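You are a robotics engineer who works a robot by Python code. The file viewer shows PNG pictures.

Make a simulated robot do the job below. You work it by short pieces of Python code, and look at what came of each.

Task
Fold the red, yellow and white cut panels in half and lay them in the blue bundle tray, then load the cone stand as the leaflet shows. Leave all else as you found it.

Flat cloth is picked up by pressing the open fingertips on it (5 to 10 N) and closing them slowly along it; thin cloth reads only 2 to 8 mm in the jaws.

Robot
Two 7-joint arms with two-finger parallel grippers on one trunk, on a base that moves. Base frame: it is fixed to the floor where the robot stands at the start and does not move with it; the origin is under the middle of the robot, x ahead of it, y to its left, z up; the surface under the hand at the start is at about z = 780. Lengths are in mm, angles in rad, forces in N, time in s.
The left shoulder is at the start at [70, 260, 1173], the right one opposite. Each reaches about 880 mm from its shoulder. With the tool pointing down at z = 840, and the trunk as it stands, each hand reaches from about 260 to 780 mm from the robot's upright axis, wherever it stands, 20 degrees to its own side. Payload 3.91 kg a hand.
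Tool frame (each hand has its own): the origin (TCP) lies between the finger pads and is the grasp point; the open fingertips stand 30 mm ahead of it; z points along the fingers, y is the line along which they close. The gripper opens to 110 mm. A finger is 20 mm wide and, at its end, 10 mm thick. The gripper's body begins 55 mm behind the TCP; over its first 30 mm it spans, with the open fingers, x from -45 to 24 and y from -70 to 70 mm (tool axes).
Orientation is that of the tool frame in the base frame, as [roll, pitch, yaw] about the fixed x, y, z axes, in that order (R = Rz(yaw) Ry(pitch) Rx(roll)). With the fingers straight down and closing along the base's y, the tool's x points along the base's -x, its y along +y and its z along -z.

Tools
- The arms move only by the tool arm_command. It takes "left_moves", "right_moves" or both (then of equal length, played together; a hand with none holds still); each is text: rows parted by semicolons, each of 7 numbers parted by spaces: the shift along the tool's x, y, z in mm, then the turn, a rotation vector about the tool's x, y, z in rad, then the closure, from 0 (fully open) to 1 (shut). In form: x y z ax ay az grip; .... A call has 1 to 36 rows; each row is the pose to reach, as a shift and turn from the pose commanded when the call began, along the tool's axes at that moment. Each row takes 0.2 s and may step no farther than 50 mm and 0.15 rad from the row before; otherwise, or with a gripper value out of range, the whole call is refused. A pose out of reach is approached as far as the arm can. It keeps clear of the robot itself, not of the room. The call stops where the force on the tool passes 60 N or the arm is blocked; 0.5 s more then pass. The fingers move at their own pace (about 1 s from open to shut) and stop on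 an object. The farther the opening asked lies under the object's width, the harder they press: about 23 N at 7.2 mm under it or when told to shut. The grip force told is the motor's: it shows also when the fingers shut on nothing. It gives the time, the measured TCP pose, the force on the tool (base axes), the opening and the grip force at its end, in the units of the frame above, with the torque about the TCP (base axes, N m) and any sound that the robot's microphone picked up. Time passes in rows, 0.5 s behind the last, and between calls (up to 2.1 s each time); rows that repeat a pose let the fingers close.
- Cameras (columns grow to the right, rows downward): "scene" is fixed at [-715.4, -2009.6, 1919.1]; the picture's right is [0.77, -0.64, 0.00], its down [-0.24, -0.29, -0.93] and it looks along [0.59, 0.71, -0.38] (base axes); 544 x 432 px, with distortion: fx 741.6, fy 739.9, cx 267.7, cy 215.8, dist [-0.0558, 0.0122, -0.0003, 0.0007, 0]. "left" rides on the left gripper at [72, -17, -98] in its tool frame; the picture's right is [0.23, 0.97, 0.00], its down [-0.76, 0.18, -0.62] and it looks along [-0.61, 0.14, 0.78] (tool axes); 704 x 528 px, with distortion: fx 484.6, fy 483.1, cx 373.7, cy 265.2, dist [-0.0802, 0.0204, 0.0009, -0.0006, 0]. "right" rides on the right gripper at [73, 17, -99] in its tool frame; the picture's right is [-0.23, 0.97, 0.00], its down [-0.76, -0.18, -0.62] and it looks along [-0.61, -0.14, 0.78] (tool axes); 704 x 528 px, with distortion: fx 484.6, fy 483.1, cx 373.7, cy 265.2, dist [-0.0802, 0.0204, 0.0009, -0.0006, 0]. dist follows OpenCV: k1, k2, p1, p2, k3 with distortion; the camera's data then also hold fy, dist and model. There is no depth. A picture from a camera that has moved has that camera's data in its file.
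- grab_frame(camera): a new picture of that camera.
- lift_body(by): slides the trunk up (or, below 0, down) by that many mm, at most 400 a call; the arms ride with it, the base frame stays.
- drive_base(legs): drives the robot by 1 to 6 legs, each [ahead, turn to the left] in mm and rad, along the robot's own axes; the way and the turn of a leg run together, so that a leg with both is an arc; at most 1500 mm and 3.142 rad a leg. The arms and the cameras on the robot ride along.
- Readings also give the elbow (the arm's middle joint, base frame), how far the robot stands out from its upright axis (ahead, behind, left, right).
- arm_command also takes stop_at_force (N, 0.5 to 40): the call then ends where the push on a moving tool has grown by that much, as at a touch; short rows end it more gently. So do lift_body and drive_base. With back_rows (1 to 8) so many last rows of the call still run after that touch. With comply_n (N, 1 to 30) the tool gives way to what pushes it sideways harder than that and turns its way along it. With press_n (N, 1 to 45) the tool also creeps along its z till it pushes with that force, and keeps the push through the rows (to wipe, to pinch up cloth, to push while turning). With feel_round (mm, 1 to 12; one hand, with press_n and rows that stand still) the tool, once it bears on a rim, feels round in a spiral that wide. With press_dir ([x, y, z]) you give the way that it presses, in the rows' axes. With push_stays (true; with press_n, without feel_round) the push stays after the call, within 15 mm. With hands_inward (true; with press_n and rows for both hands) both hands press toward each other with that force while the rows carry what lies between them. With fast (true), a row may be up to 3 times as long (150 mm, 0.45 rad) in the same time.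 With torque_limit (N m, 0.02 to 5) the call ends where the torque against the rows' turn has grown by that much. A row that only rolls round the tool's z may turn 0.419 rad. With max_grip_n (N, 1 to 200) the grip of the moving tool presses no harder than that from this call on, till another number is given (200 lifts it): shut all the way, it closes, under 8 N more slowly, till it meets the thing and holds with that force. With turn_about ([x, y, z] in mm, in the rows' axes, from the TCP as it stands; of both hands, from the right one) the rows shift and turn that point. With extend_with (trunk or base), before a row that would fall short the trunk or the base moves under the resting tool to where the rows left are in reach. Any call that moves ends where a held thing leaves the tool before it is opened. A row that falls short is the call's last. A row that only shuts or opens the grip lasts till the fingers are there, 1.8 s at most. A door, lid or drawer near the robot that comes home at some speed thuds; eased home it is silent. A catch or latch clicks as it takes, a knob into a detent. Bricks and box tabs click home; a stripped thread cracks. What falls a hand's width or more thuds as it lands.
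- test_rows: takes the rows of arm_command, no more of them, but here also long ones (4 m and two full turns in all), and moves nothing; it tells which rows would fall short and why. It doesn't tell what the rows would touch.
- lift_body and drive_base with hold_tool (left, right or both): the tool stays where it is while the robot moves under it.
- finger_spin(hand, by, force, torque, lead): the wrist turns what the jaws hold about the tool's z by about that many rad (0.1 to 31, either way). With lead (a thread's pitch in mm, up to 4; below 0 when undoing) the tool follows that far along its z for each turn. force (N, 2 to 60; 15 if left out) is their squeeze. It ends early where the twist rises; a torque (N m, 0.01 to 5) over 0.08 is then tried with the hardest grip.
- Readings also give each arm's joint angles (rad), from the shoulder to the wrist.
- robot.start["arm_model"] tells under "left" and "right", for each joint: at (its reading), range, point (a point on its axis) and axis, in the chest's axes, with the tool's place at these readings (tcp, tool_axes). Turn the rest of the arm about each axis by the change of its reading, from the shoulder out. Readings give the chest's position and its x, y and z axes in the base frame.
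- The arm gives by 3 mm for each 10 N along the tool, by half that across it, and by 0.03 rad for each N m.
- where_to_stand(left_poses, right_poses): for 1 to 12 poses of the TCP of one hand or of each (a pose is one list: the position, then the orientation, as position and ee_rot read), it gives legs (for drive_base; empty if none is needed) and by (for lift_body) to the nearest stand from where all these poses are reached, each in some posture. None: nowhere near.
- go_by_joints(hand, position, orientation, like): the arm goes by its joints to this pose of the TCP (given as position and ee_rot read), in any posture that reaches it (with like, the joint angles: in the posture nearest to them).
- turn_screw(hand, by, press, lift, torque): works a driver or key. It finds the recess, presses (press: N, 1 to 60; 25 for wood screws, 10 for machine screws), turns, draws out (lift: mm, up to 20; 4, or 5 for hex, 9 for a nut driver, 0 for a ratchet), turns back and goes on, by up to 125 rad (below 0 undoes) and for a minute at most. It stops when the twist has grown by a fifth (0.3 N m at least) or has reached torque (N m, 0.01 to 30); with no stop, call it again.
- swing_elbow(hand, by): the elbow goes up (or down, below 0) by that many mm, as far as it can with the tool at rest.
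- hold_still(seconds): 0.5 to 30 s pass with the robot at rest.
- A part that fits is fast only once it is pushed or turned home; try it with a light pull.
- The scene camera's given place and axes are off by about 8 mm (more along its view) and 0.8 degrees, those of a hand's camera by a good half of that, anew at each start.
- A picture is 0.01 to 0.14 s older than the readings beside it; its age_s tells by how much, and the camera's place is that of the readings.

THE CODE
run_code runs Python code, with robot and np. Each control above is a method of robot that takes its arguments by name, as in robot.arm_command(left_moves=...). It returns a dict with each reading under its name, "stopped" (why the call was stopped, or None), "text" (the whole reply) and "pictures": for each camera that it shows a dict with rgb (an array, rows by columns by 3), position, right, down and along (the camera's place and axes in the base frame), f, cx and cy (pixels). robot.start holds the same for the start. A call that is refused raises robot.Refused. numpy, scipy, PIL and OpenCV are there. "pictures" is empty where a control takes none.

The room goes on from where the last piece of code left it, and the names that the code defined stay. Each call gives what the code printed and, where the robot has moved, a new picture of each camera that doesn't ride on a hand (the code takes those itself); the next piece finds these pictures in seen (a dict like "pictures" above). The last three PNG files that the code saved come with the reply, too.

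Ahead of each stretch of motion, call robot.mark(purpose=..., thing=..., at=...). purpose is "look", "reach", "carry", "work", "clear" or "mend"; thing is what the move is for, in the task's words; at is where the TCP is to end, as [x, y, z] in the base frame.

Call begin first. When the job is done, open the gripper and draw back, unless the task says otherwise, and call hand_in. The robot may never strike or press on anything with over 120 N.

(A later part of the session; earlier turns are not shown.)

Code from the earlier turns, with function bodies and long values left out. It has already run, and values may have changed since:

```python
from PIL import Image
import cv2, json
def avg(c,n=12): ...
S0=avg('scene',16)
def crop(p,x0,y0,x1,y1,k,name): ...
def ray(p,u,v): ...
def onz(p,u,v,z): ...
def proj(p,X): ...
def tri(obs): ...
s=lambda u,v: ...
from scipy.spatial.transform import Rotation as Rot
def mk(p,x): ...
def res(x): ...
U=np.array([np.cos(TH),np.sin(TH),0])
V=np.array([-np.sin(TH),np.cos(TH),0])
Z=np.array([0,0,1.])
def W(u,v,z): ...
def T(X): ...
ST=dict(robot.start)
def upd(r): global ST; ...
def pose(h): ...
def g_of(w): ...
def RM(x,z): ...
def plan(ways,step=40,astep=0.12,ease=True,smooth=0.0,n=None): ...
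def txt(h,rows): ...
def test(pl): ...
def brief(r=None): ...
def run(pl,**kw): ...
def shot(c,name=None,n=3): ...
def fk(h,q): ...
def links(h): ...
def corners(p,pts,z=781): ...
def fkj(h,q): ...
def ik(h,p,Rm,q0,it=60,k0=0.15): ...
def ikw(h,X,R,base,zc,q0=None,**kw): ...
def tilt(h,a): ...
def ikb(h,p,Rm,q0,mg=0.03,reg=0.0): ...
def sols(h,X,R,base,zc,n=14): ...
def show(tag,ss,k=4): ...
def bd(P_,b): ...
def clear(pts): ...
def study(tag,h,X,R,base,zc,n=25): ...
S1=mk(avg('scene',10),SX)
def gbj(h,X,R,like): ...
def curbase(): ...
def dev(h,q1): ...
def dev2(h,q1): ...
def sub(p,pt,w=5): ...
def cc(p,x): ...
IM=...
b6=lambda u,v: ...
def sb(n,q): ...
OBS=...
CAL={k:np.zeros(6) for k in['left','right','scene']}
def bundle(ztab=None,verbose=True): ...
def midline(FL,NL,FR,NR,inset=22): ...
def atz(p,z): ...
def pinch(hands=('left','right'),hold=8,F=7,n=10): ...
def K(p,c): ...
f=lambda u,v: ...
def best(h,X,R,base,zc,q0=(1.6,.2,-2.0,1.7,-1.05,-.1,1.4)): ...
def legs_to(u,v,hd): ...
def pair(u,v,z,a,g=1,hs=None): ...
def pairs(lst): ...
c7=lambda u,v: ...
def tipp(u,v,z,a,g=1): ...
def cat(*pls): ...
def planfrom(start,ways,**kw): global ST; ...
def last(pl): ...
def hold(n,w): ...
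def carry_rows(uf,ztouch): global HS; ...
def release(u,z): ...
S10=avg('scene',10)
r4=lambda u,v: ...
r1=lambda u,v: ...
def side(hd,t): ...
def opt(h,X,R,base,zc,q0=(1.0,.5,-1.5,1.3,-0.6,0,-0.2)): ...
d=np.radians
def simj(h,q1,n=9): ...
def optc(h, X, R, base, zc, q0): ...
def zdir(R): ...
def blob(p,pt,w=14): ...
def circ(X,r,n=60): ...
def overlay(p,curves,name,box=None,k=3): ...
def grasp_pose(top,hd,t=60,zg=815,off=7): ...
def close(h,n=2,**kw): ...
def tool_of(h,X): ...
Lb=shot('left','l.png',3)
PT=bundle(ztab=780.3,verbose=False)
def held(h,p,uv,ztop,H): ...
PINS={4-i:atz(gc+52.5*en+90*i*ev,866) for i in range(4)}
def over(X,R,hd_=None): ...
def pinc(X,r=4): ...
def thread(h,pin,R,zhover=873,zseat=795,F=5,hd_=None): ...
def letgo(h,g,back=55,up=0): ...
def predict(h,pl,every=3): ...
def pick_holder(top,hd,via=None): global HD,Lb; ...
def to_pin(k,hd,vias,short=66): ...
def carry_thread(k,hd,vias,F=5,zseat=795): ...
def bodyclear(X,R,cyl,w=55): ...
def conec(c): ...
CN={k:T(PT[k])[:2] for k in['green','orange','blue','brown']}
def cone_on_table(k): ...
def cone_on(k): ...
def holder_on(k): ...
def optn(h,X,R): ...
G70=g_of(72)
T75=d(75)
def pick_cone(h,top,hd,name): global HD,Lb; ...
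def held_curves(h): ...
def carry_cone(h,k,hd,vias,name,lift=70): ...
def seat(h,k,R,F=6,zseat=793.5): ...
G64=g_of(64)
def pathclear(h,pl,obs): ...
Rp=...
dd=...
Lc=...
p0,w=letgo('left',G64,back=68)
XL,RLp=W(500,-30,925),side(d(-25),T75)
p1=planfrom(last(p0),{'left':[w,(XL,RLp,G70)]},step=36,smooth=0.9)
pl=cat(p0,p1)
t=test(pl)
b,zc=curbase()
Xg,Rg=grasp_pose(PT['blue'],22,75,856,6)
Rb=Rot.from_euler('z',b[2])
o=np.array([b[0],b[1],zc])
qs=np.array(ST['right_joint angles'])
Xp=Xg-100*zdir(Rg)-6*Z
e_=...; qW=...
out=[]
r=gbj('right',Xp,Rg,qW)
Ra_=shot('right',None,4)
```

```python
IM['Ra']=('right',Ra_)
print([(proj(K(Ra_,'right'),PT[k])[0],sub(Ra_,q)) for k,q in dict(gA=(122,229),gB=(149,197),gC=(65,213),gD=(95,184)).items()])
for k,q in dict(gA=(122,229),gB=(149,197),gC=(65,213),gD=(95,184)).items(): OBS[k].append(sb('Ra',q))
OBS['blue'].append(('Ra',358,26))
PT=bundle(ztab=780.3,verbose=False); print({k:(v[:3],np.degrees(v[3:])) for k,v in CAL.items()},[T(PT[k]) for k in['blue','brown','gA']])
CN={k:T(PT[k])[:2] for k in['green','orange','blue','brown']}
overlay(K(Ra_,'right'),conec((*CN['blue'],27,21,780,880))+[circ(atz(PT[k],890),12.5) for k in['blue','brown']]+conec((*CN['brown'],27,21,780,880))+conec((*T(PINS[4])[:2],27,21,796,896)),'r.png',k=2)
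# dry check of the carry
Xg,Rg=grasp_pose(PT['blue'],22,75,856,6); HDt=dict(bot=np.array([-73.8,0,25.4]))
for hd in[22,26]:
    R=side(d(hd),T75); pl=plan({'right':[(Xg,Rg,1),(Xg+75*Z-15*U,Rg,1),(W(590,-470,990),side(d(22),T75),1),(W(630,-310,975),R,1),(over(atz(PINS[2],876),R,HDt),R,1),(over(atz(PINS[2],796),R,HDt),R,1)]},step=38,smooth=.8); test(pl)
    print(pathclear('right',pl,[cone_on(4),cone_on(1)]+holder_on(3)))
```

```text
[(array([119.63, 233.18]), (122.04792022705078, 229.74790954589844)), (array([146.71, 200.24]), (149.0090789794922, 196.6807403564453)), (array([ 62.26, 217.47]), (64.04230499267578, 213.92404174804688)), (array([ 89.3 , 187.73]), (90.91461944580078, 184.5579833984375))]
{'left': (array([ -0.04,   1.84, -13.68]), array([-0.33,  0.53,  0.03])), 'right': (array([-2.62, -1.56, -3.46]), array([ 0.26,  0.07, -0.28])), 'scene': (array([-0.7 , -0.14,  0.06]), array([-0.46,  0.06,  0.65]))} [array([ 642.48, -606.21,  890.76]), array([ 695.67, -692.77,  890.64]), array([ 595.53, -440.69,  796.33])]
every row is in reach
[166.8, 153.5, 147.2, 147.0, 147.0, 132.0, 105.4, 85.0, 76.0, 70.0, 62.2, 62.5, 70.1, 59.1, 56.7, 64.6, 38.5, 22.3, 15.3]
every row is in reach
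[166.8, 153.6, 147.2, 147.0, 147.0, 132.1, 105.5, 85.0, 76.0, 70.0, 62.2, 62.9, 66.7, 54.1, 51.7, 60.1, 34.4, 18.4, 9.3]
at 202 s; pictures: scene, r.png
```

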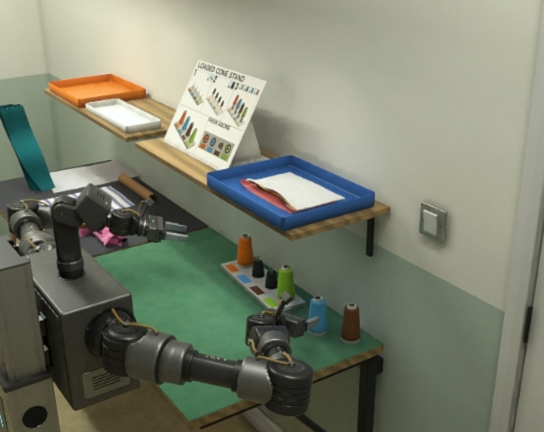

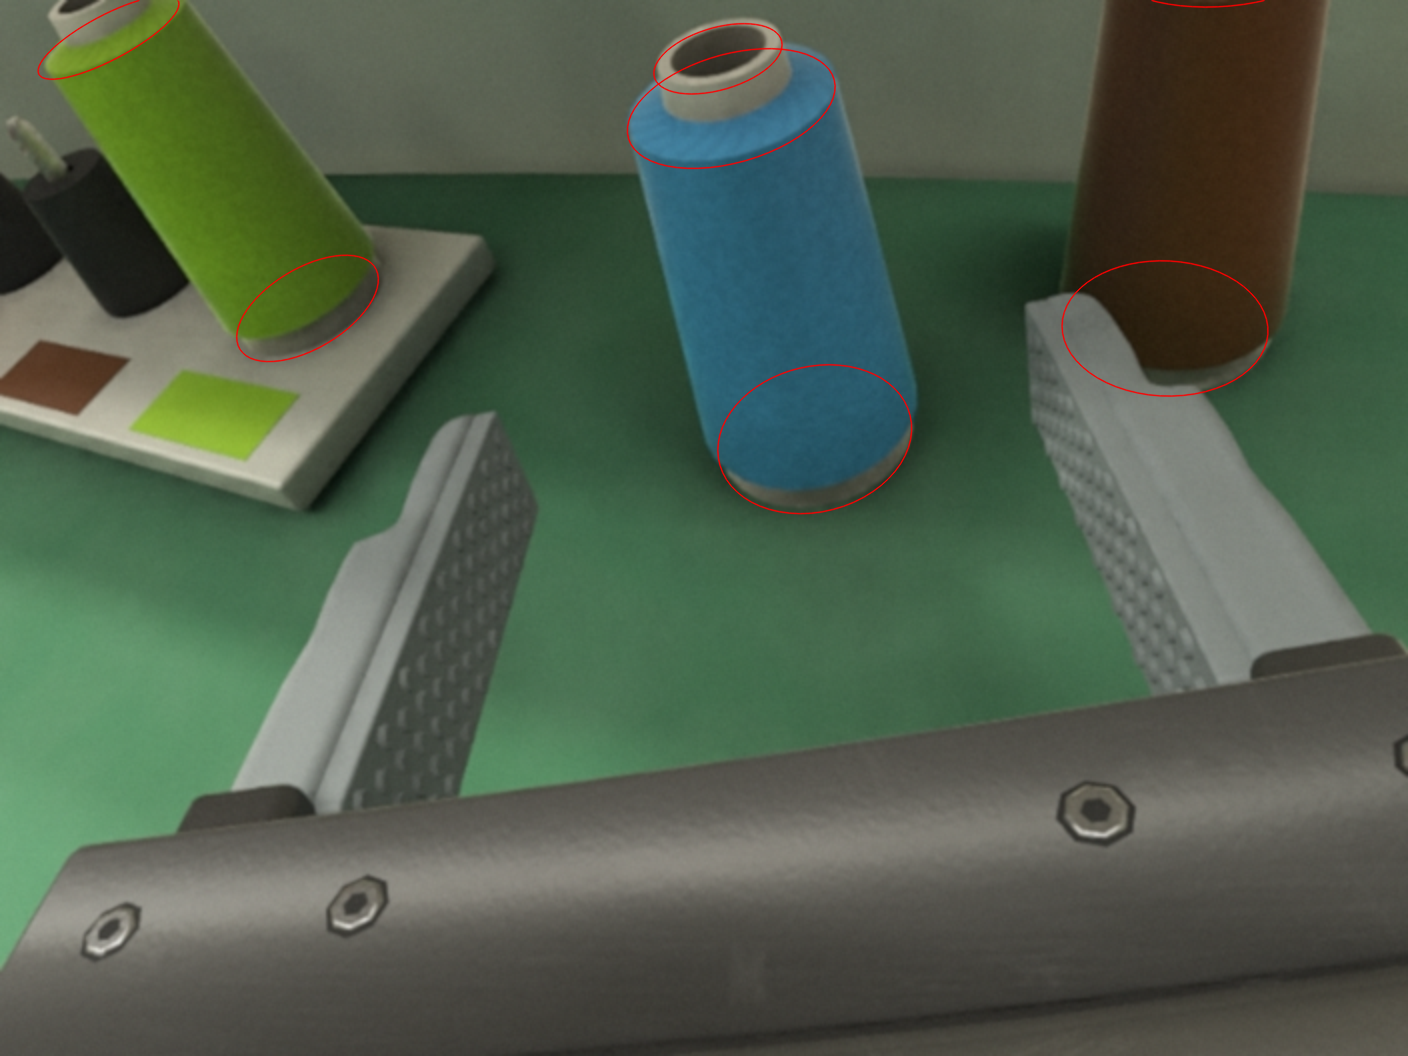

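```python
pick_cone('right',PT['blue'],22,'blue')
overlay(K(Lb,'right'),held_curves('right'),'t1.png',k=1)
Rp=carry_cone('right',2,21,[(W(588,-500,925),side(d(22),T75),1),(W(585,-410,945),side(d(22),T75),1),(W(625,-305,962),side(d(21),T75),1)],'blue',lift=40)
Lc=shot('right',None,2); overlay(K(Lc,'right'),held_curves('right'),'r.png',k=1)
La=shot('left',None,3); overlay(K(La,'left'),held_curves('right')+pinc(PINS[2]),'l.png',k=1)
```

```text
grip 46.6 22.7 [0.8, -2.7, 1.8] None
{'top': array([31.6 ,  0.  , -2.55]), 'bot': array([-74.74,   0.  ,  25.6 ])}
every row is in reach
14
left uvz [499.16 -30.97 923.2 ] F [-0.1, 0.4, 0.2] w 70.8 gf 0.1 elb [  59.1   187.48 1008.  ] q [2.0, 1.53, -2.06, 2.12, -0.2, -0.15, -1.55]
right uvz [ 673.04 -238.91  952.5 ] F [1.2, -1.9, -0.2] w 46.6 gf 22.5 elb [ 375.71 -578.81 1038.  ] q [1.67, -0.26, -1.62, 0.99, -0.51, -0.8, -1.1]
t 208.0 base [-99.5, -439.6, -0.1] chest [-99.2, -441.6, 1002.9]
  > right joints allow a turn about the tool's z of: [2.443, -1.222]
(65, 'shelf', 3)
hover err [-0.71  0.34 -2.3 ] 0.31167457116417885
at 208 s; pictures: scene, t1.png, r.png, l.png
```

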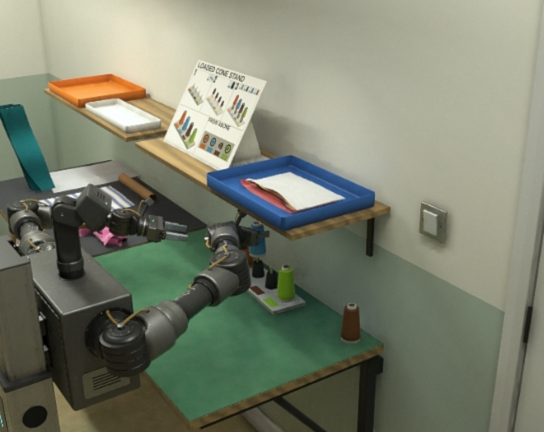

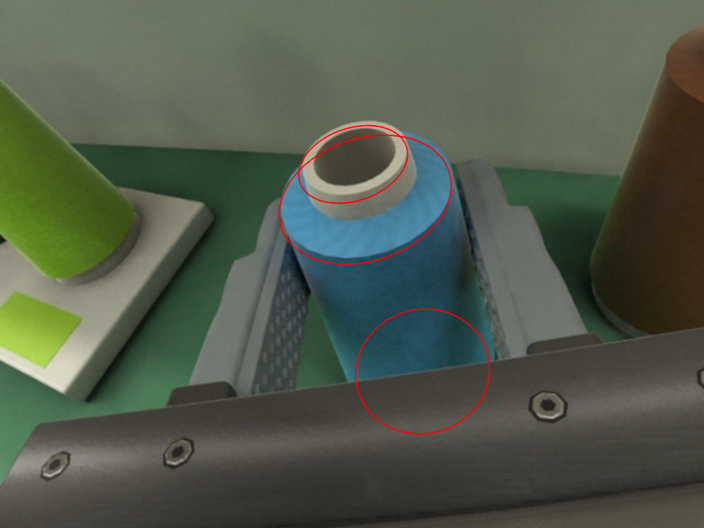

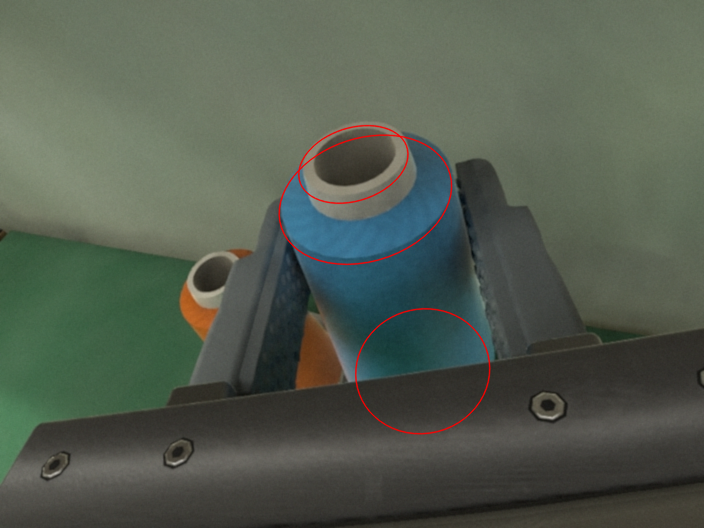

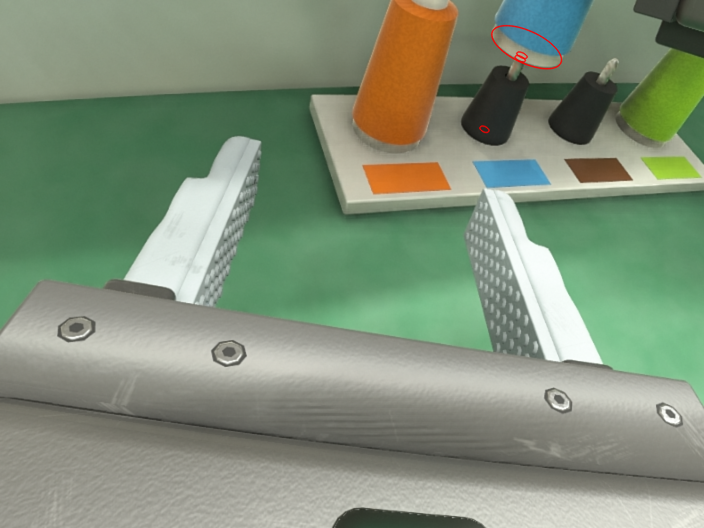

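```python
bz=seat('right',2,Rp,zseat=794); brief()
La=shot('left',None,3); overlay(K(La,'left'),held_curves('right'),'l.png',(280,0,704,240),3)
G62=g_of(62)
p0,w=letgo('right',G62,back=78)
Xg,Rg=grasp_pose(PT['brown'],12,75,856,6); Xp=Xg-65*zdir(Rg)
p1=planfrom(last(p0),{'right':[w,(W(565,-360,895),side(d(20),T75),G70),(W(570,-520,890),side(d(18),T75),G70),(Xp-40*zdir(Rg)+20*V-5*Z,Rg,G70),(Xp,Rg,G70)]},step=38,smooth=0.9)
pl=cat(p0,p1); t=test(pl)
print(pathclear('right',pl,[cone_on(4),cone_on(1),cone_on_table('brown')]+holder_on(3)),pathclear('right',pl,[cone_on(2)]))
```

```text
bottom at [ 678.28 -237.88  796.17] F [1.2, -1.6, 5.0] None []
left uvz [498.54 -30.74 923.6 ] F [0.1, 0.4, 0.0] w 70.8 gf 0.0 elb [  58.99  188.47 1008.  ] q [2.0, 1.53, -2.06, 2.12, -0.2, -0.15, -1.55]
right uvz [ 673.44 -239.87  875.  ] F [1.2, -1.6, 5.0] w 46.6 gf 23.3 elb [ 376.59 -577.71  996.  ] q [1.57, -0.27, -1.76, 0.98, -0.35, -0.81, -1.12]
t 211.7 base [-99.5, -439.6, -0.1] chest [-99.8, -441.5, 1003.1]
every row is in reach
[17.5, 17.5, 26.5, 32.4, 31.5, 41.3, 43.0, 30.3, 34.3, 50.8, 55.9, 65.7, 83.9, 83.6, 59.2, 46.9, 43.1, 36.5, 30.0] [7.0, 7.0, 7.0, 14.0, 33.6, 55.1, 79.3, 103.3, 128.0, 155.6, 185.5, 216.6, 248.3, 280.6, 313.4, 346.8, 375.1, 390.5, 393.8]
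at 212 s; pictures: scene, l.png
```

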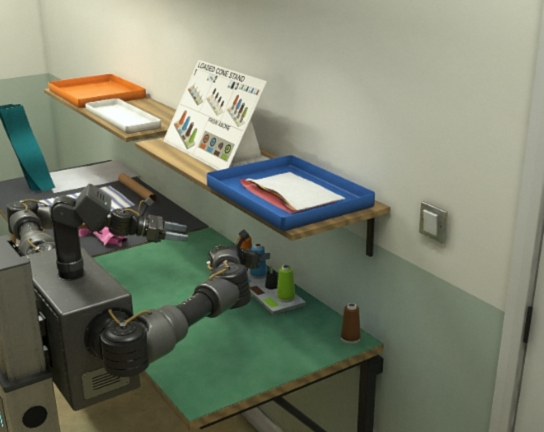

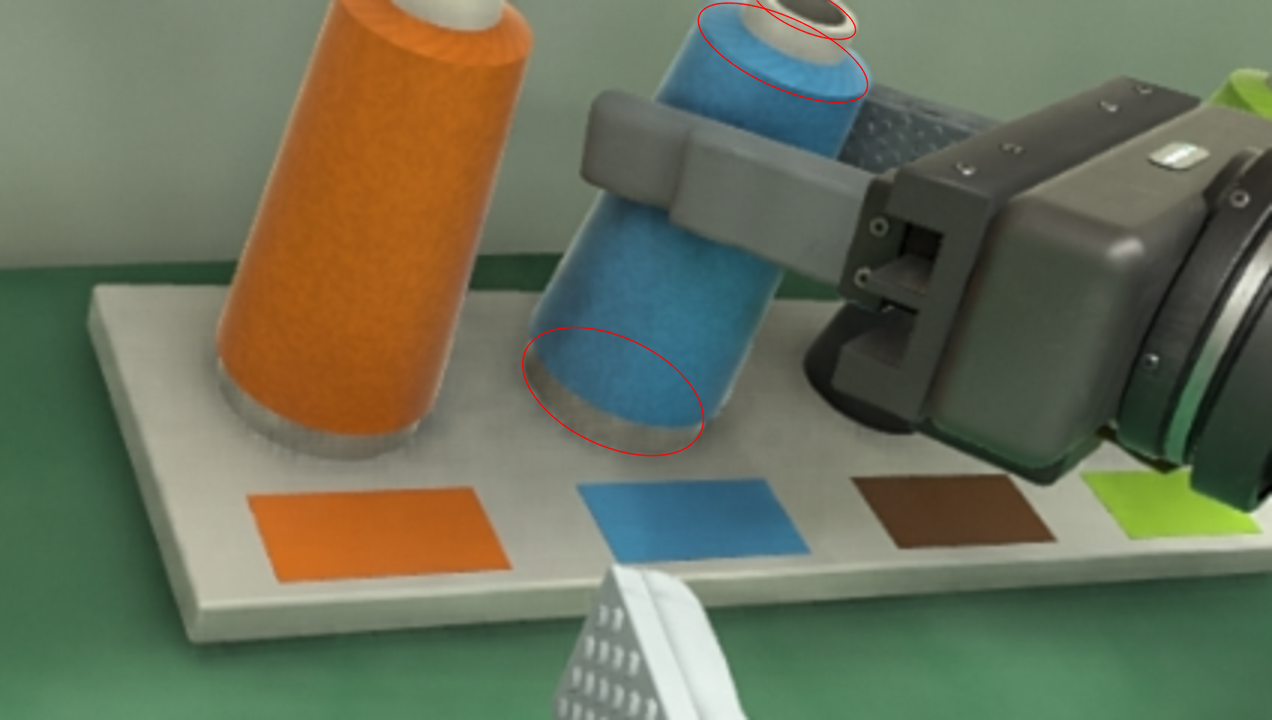

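```python
robot.mark(purpose='reach',thing='brown thread cone',at=Xg.tolist())
r=run(pl); brief(r)
Rb2=shot('right',None,3)
overlay(K(Rb2,'right'),conec((*CN['brown'],27,21,780,880))+[circ(atz(PT['brown'],890),12.5)],'r.png',k=1)
if not r['stopped']:
    pick_cone('right',PT['brown'],12,'brown')
    Rp=carry_cone('right',3,4,[(W(610,-560,920),side(d(14),T75),1),(W(582,-440,945),side(d(10),T75),1),(W(600,-360,962),side(d(6),T75),1)],'brown',lift=35)
    Lc=shot('right',None,2); overlay(K(Lc,'right'),held_curves('right'),'t1.png',k=1)
    La=shot('left',None,3); overlay(K(La,'left'),held_curves('right')+pinc(PINS[3]),'l.png',(280,0,704,240),3)
    X=over(atz(PINS[3],796),Rp); print([bodyclear(X,Rp,cone_on(j),62) for j in(2,4)])
```

```text
left uvz [498.97 -30.99 923.1 ] F [0.0, 0.5, 0.3] w 70.8 gf 0.0 elb [  58.99  188.47 1007.  ] q [2.0, 1.53, -2.06, 2.12, -0.2, -0.15, -1.55]
right uvz [ 629.01 -706.8   872.8 ] F [1.3, -2.0, 1.2] w 72.5 gf 0.0 elb [ 271.98 -993.44  981.  ] q [1.5, 0.93, -1.69, 1.96, -0.13, -0.82, -1.44]
t 216.6 base [-99.5, -439.6, -0.1] chest [-99.4, -441.7, 1002.8]
  > right joints allow a turn about the tool's z of: [5.76, -1.745]
grip 46.8 22.9 [1.4, -2.1, 2.0] None
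{'top': array([32.69,  0.  , -2.7 ]), 'bot': array([-73.71,   0.  ,  25.24])}
every row is in reach
15
left uvz [499.24 -30.76 923.  ] F [0.3, 0.4, 0.0] w 70.8 gf 0.1 elb [  58.99  188.47 1007.  ] q [2.0, 1.53, -2.06, 2.12, -0.2, -0.15, -1.55]
right uvz [ 666.25 -327.36  954.2 ] F [1.8, -1.5, 0.3] w 46.8 gf 22.7 elb [ 369.4  -585.53 1086.  ] q [1.82, -0.24, -1.76, 1.12, -1.01, -0.92, -0.44]
t 222.7 base [-99.5, -439.6, -0.1] chest [-99.1, -441.4, 1002.8]
  > right joints allow a turn about the tool's z of: [5.236, -1.222]
(34, 'shelf', 3)
hover err [0.2  0.13 0.46] 0.2272865729089608
[20.9, 16.0]
at 223 s; pictures: scene, r.png, t1.png, l.png
```

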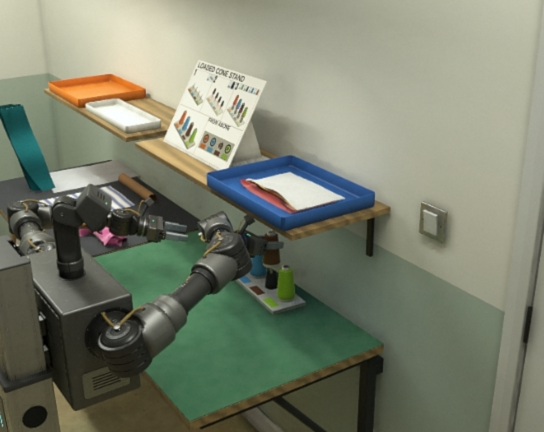

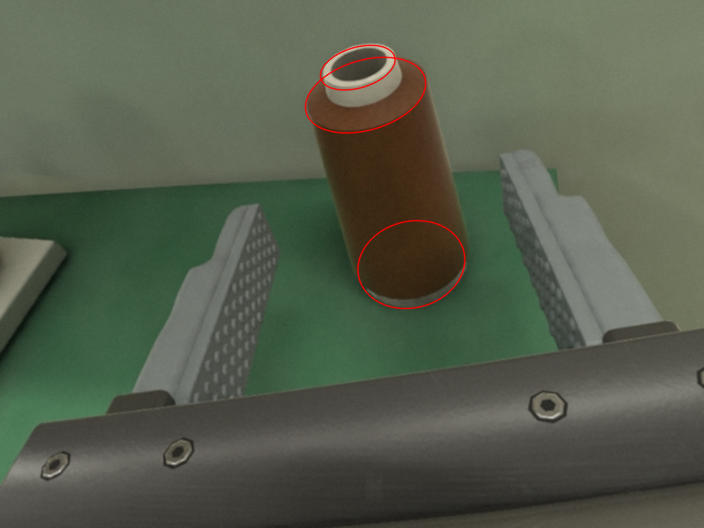

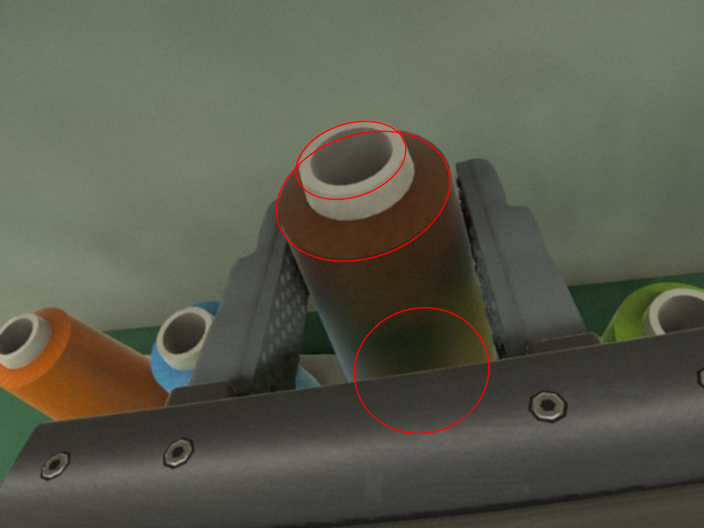

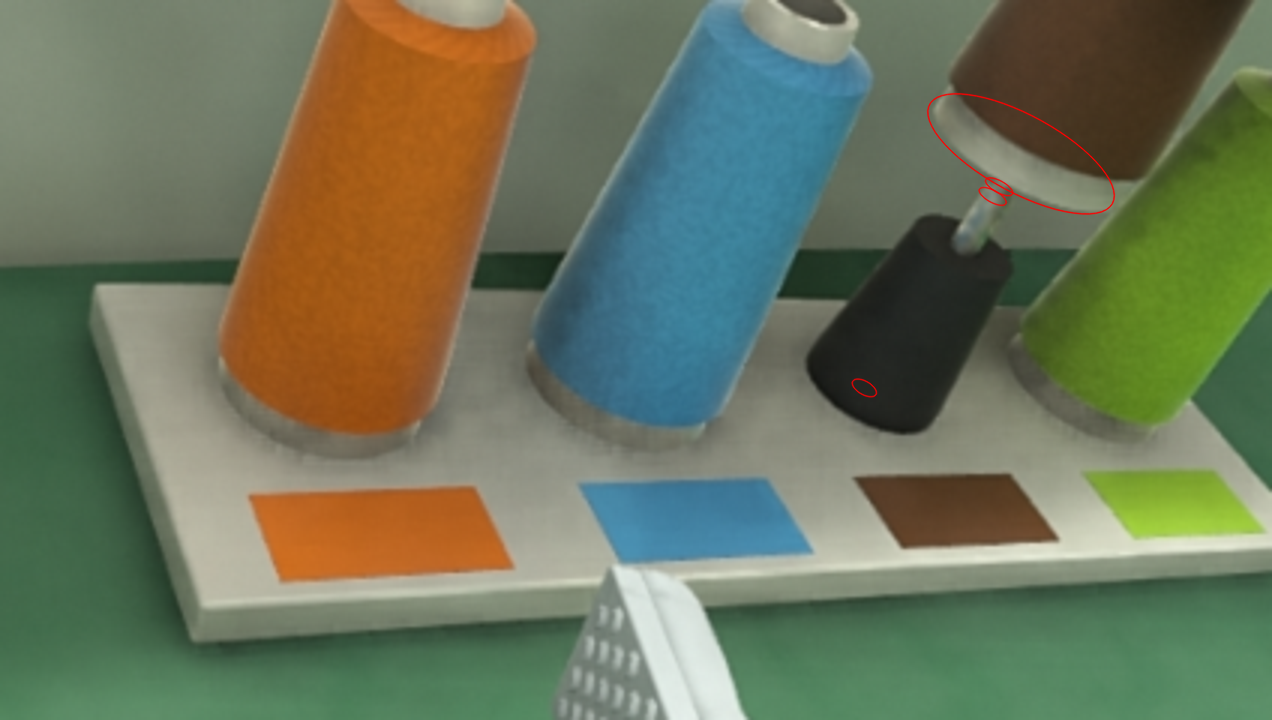

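```python
bz=seat('right',3,Rp,zseat=794)
if bz<798.5:
    p0,w=letgo('right',G62,back=75)
    XR,RRp=W(490,-430,905),side(d(28),T75)
    p1=planfrom(last(p0),{'right':[w,(XR,RRp,0.0)]},step=34,smooth=0.8)
    pl=cat(p0,p1); t=test(pl); cl=pathclear('right',pl,[cone_on(j) for j in(2,4)]); print(cl,pathclear('right',pl,[cone_on(3)])); predict('right',pl)
    if 'fall short' not in t['text'] and min(cl)>8:
        robot.mark(purpose='clear',thing='brown thread cone',at=XR.tolist())
        r=run(pl); brief(r); print(clear(T(links('right'))))
La=shot('left',None,4); Rf=shot('right',None,4); Sf=avg('scene',10)
cv=sum([conec((*T(PINS[j])[:2],26,21,796,896))+[circ(atz(PINS[j],906),12.5)] for j in PINS],[])
overlay(K(La,'left'),cv,'l.png',(280,0,704,240),3); overlay(K(Rf,'right'),cv,'r.png',k=2); crop(Sf,150,50,400,370,5,'b.png')
```

```text
bottom at [ 671.72 -327.42  796.39] F [1.5, -2.1, 1.9] stopped in row 9 (right hand): the force on the tool changed by as much as was asked; the commanded pose now lies on the row's line, as far along as the tool got []
every row is in reach
[15.8, 15.8, 17.0, 23.4, 30.4, 36.7, 52.4, 74.6, 95.2, 106.6] [6.9, 6.9, 6.9, 12.2, 30.6, 56.4, 85.1, 117.0, 146.2, 162.2]
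predicted worst (-60, (-60, 'table', 2), array([ 490., -430.,  905.]), array([ 259., -683.,  708.]), np.float64(0.29), 0)
left uvz [498.93 -30.7  922.7 ] F [0.3, 0.6, 0.1] w 70.8 gf 0.0 elb [  58.99  188.47 1007.  ] q [2.0, 1.53, -2.06, 2.12, -0.2, -0.15, -1.55]
right uvz [ 490.79 -430.71  904.1 ] F [1.0, -2.0, 0.9] w 109.9 gf 0.0 elb [ 375.79 -727.67 1137.  ] q [1.96, 0.13, -1.97, 2.21, -1.01, -1.19, -0.06]
t 229.8 base [-99.5, -439.6, -0.1] chest [-99.4, -441.4, 1002.6]
  > right joints allow a turn about the tool's z of: [3.316, -3.142]
(23, 'tray', 2)
at 230 s; pictures: scene, l.png, r.png, b.png
```

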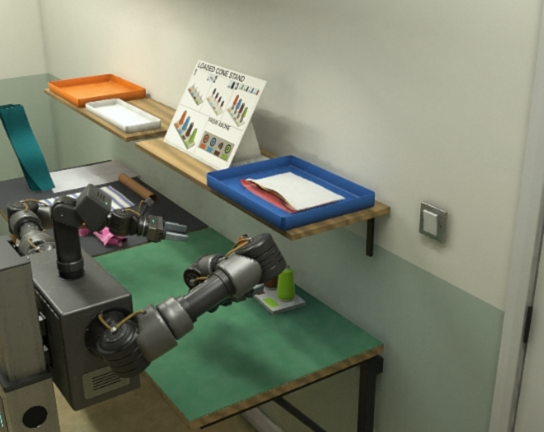

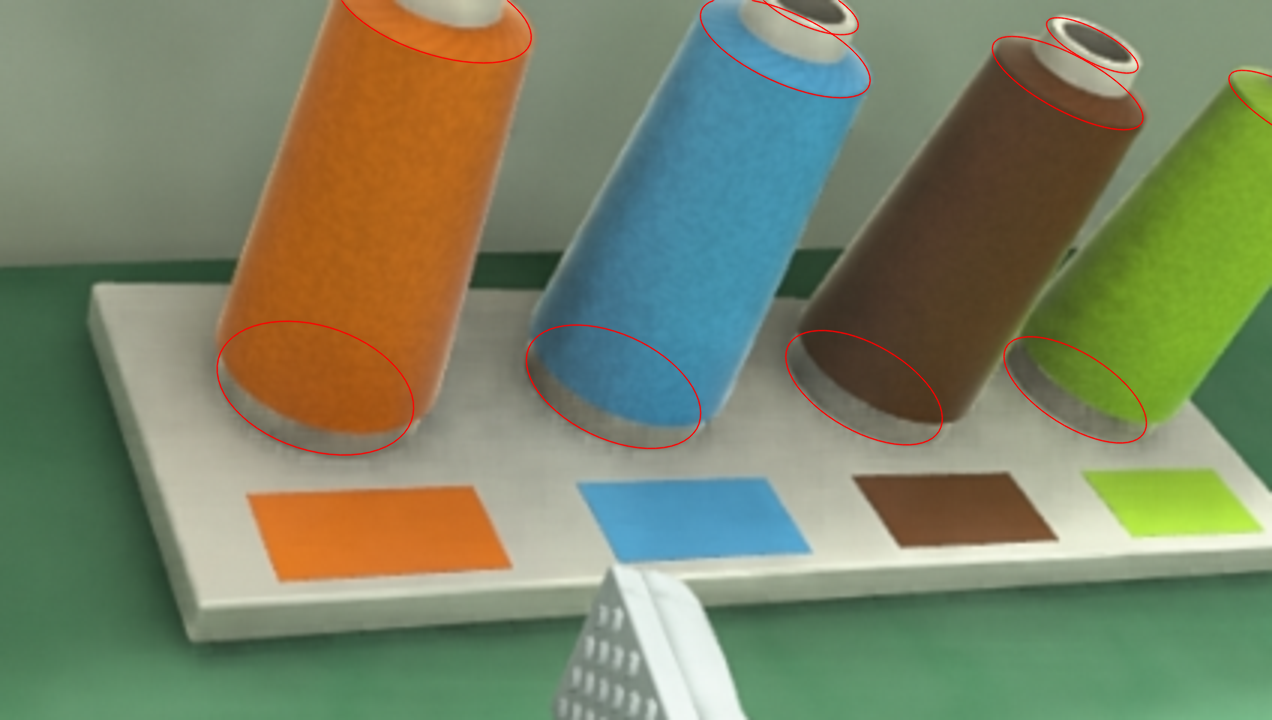

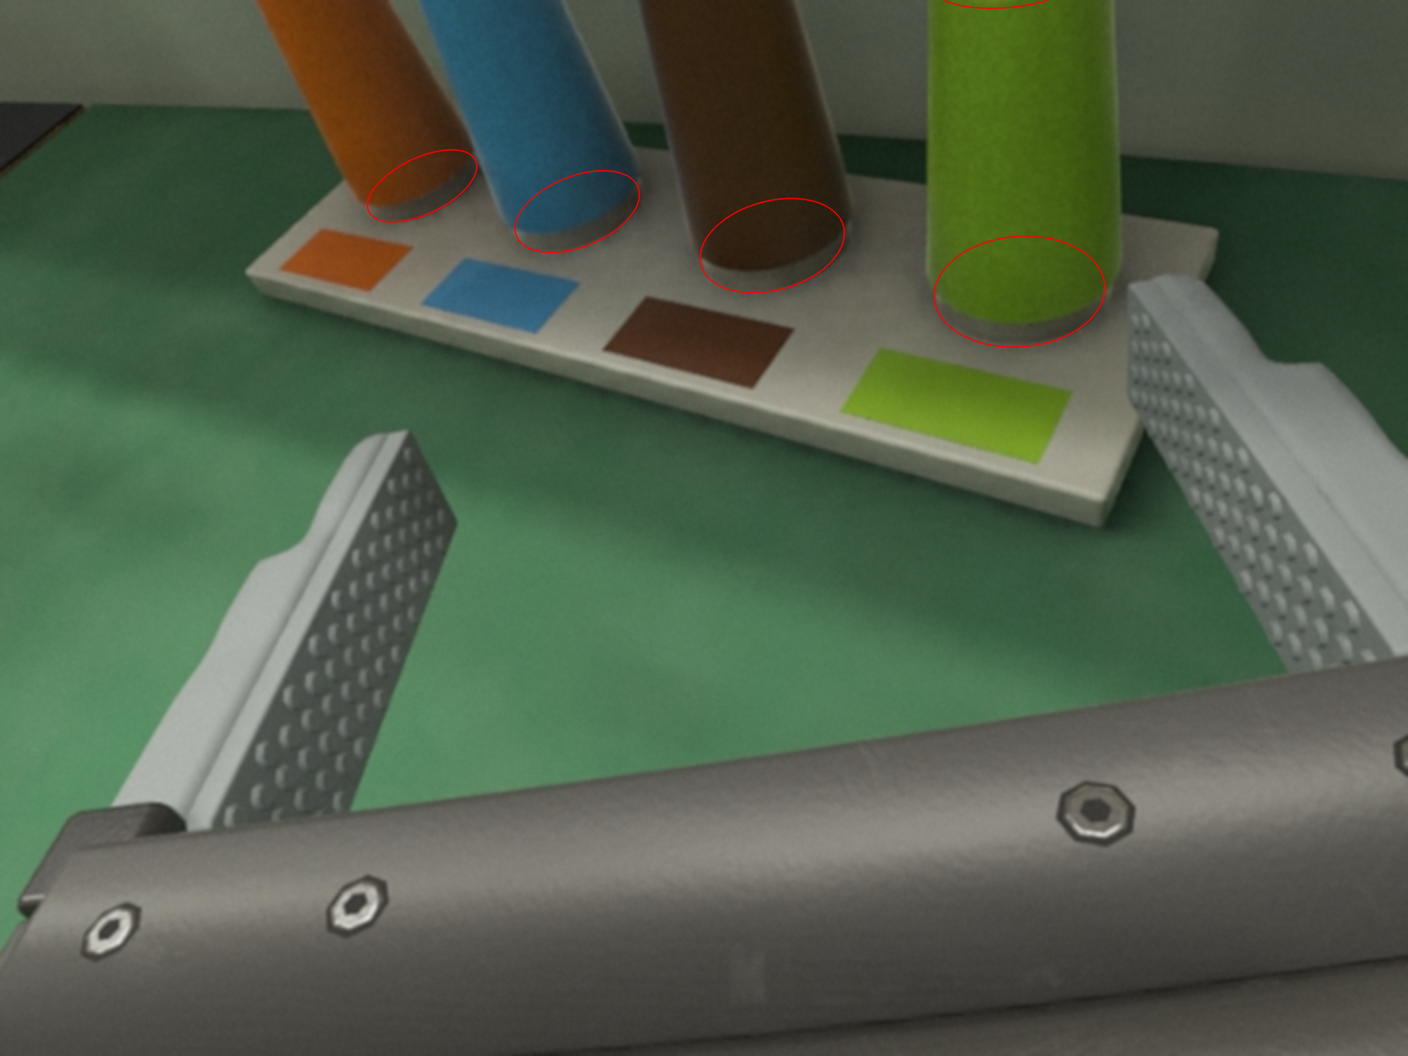

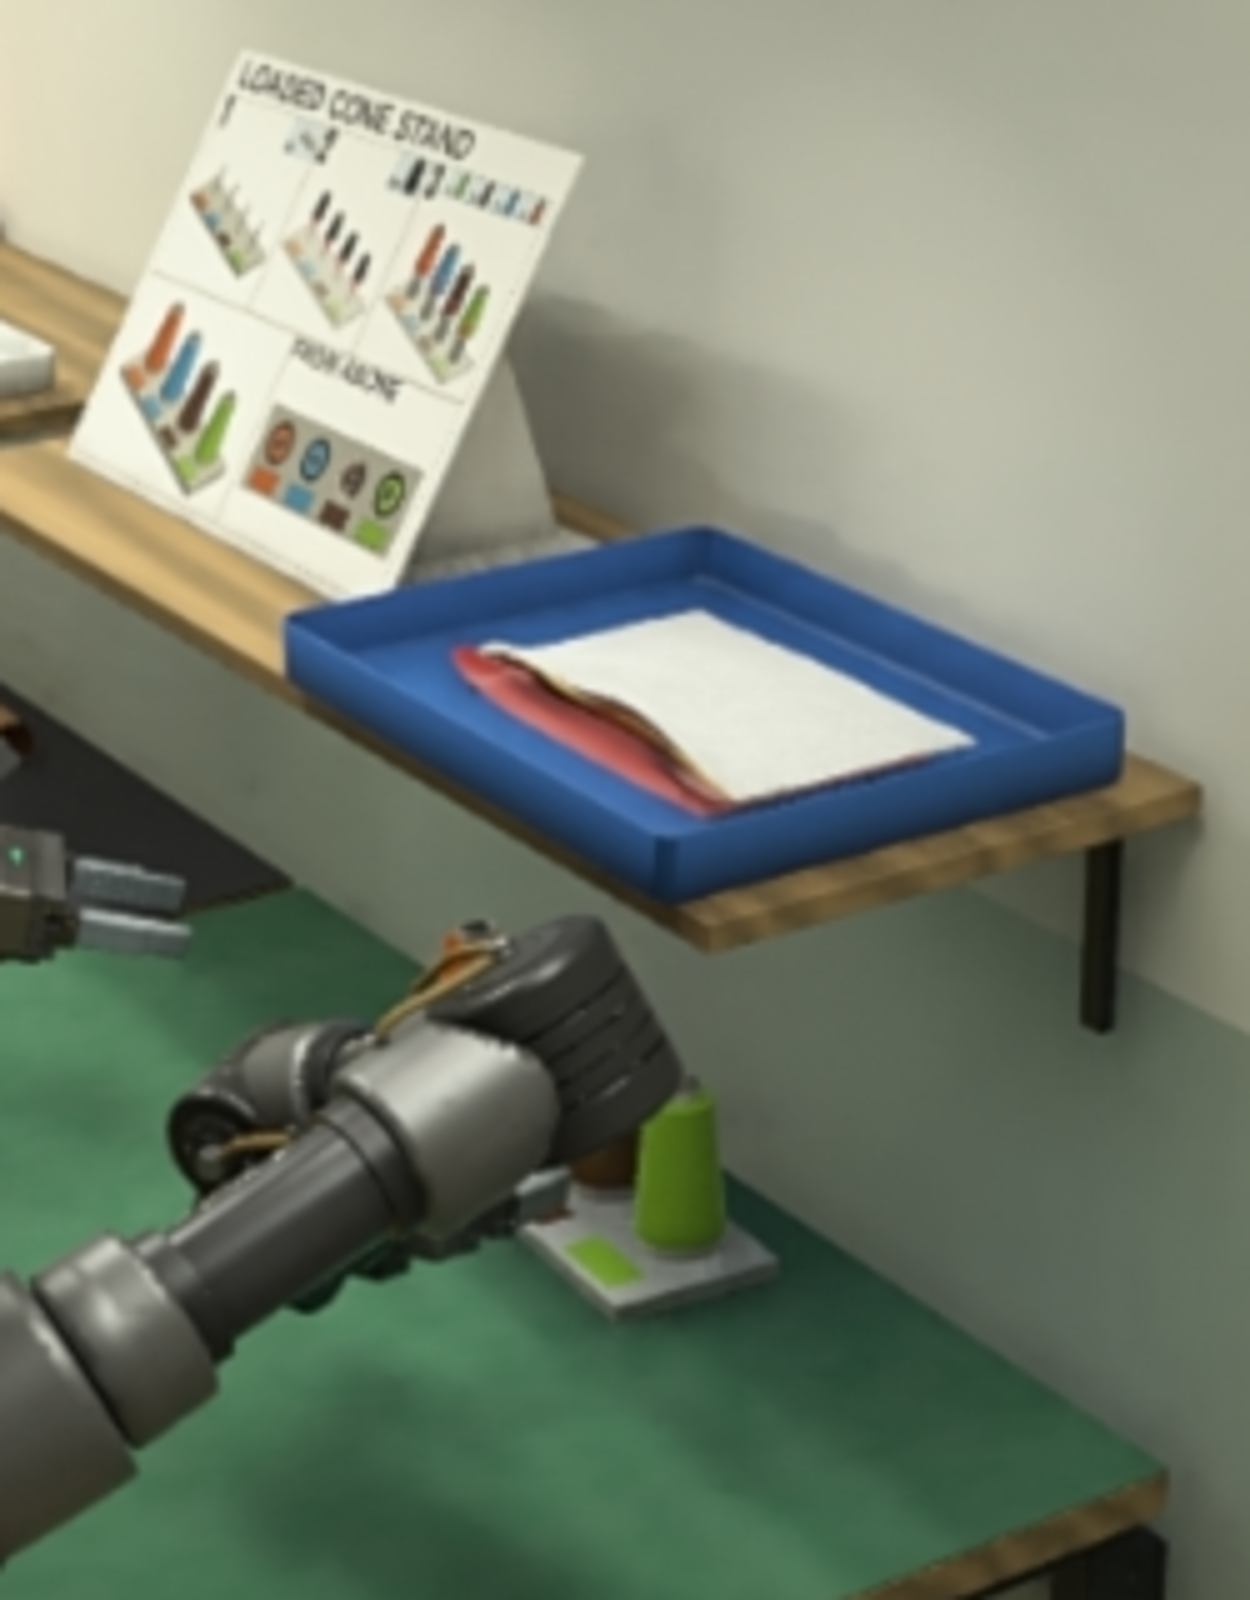

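```python
def shift(a,b,box):
    x0,y0,x1,y1=box; f=lambda p:cv2.cvtColor(p['rgb'][y0:y1,x0:x1],cv2.COLOR_RGB2GRAY).astype(np.float32)
    w=np.eye(2,3,dtype=np.float32); cv2.findTransformECC(f(a),f(b),w,cv2.MOTION_TRANSLATION); return w[:,2]
print('tray since last panel',shift(S10,Sf,(330,170,385,222)),'leaflet',shift(S0,Sf,(185,60,270,130)),'orange tray',shift(S1,Sf,(110,70,150,100)),'pink',shift(S1,Sf,(85,228,125,250)))
Sk=K(Sf,'scene'); print('tray corner now',T(onz(Sk,*c7(582,613),1220)),'at start',T(onz(K(S0,'scene'),*c7(625,603),1220)))
im=Image.new('RGB',(1632,648))
for i,p in enumerate([S0,Sf]): im.paste(Image.fromarray(p['rgb']).resize((816,648),Image.BICUBIC),(816*i,0))
im.save('a.png')
```

```text
tray since last panel [-0.02  0.01] leaflet [-0.    0.01] orange tray [-3.06  2.86] pink [-0.43  1.64]
tray corner now [ 452.29 -709.24 1220.  ] at start [ 469.7  -710.45 1220.  ]
at 230 s; pictures: a.png
```

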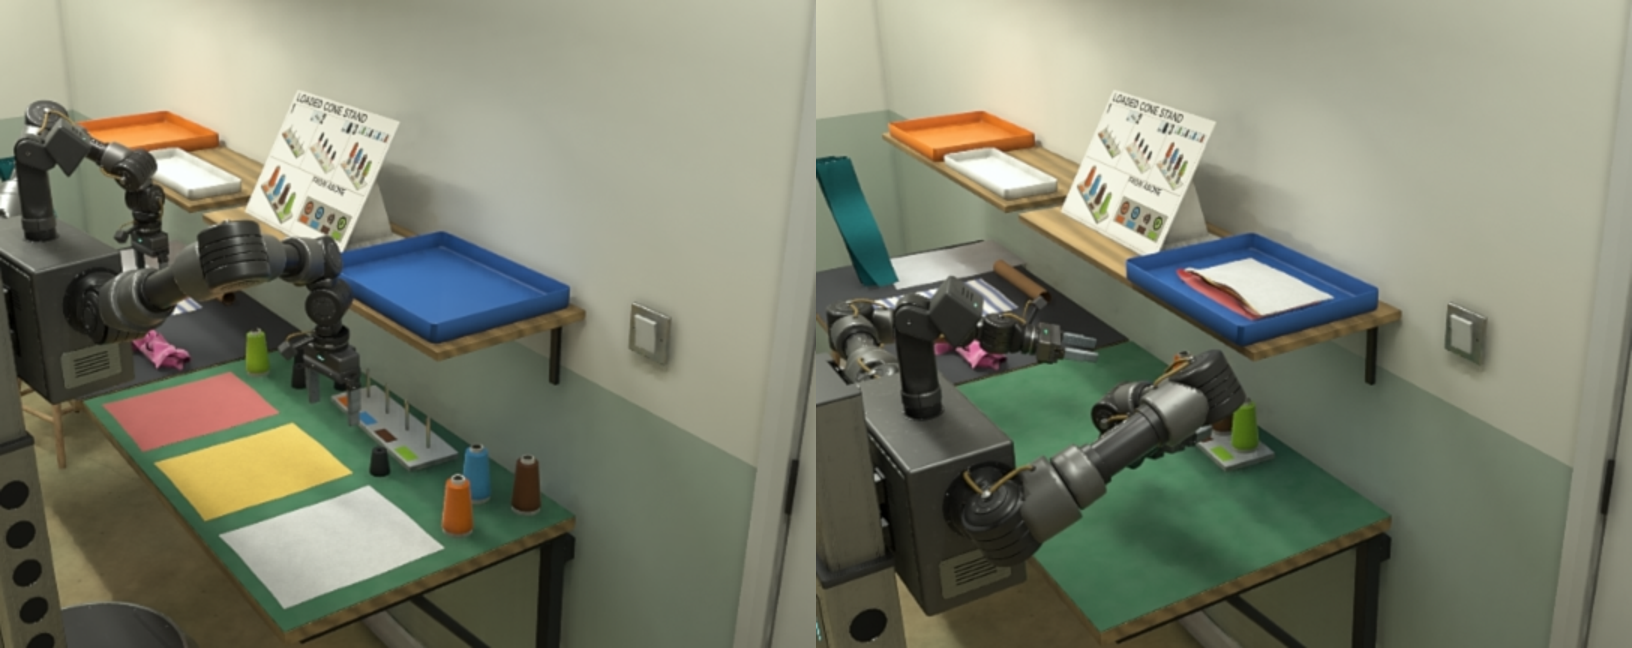

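Request:
hand_in()

```text
Handed in.
```

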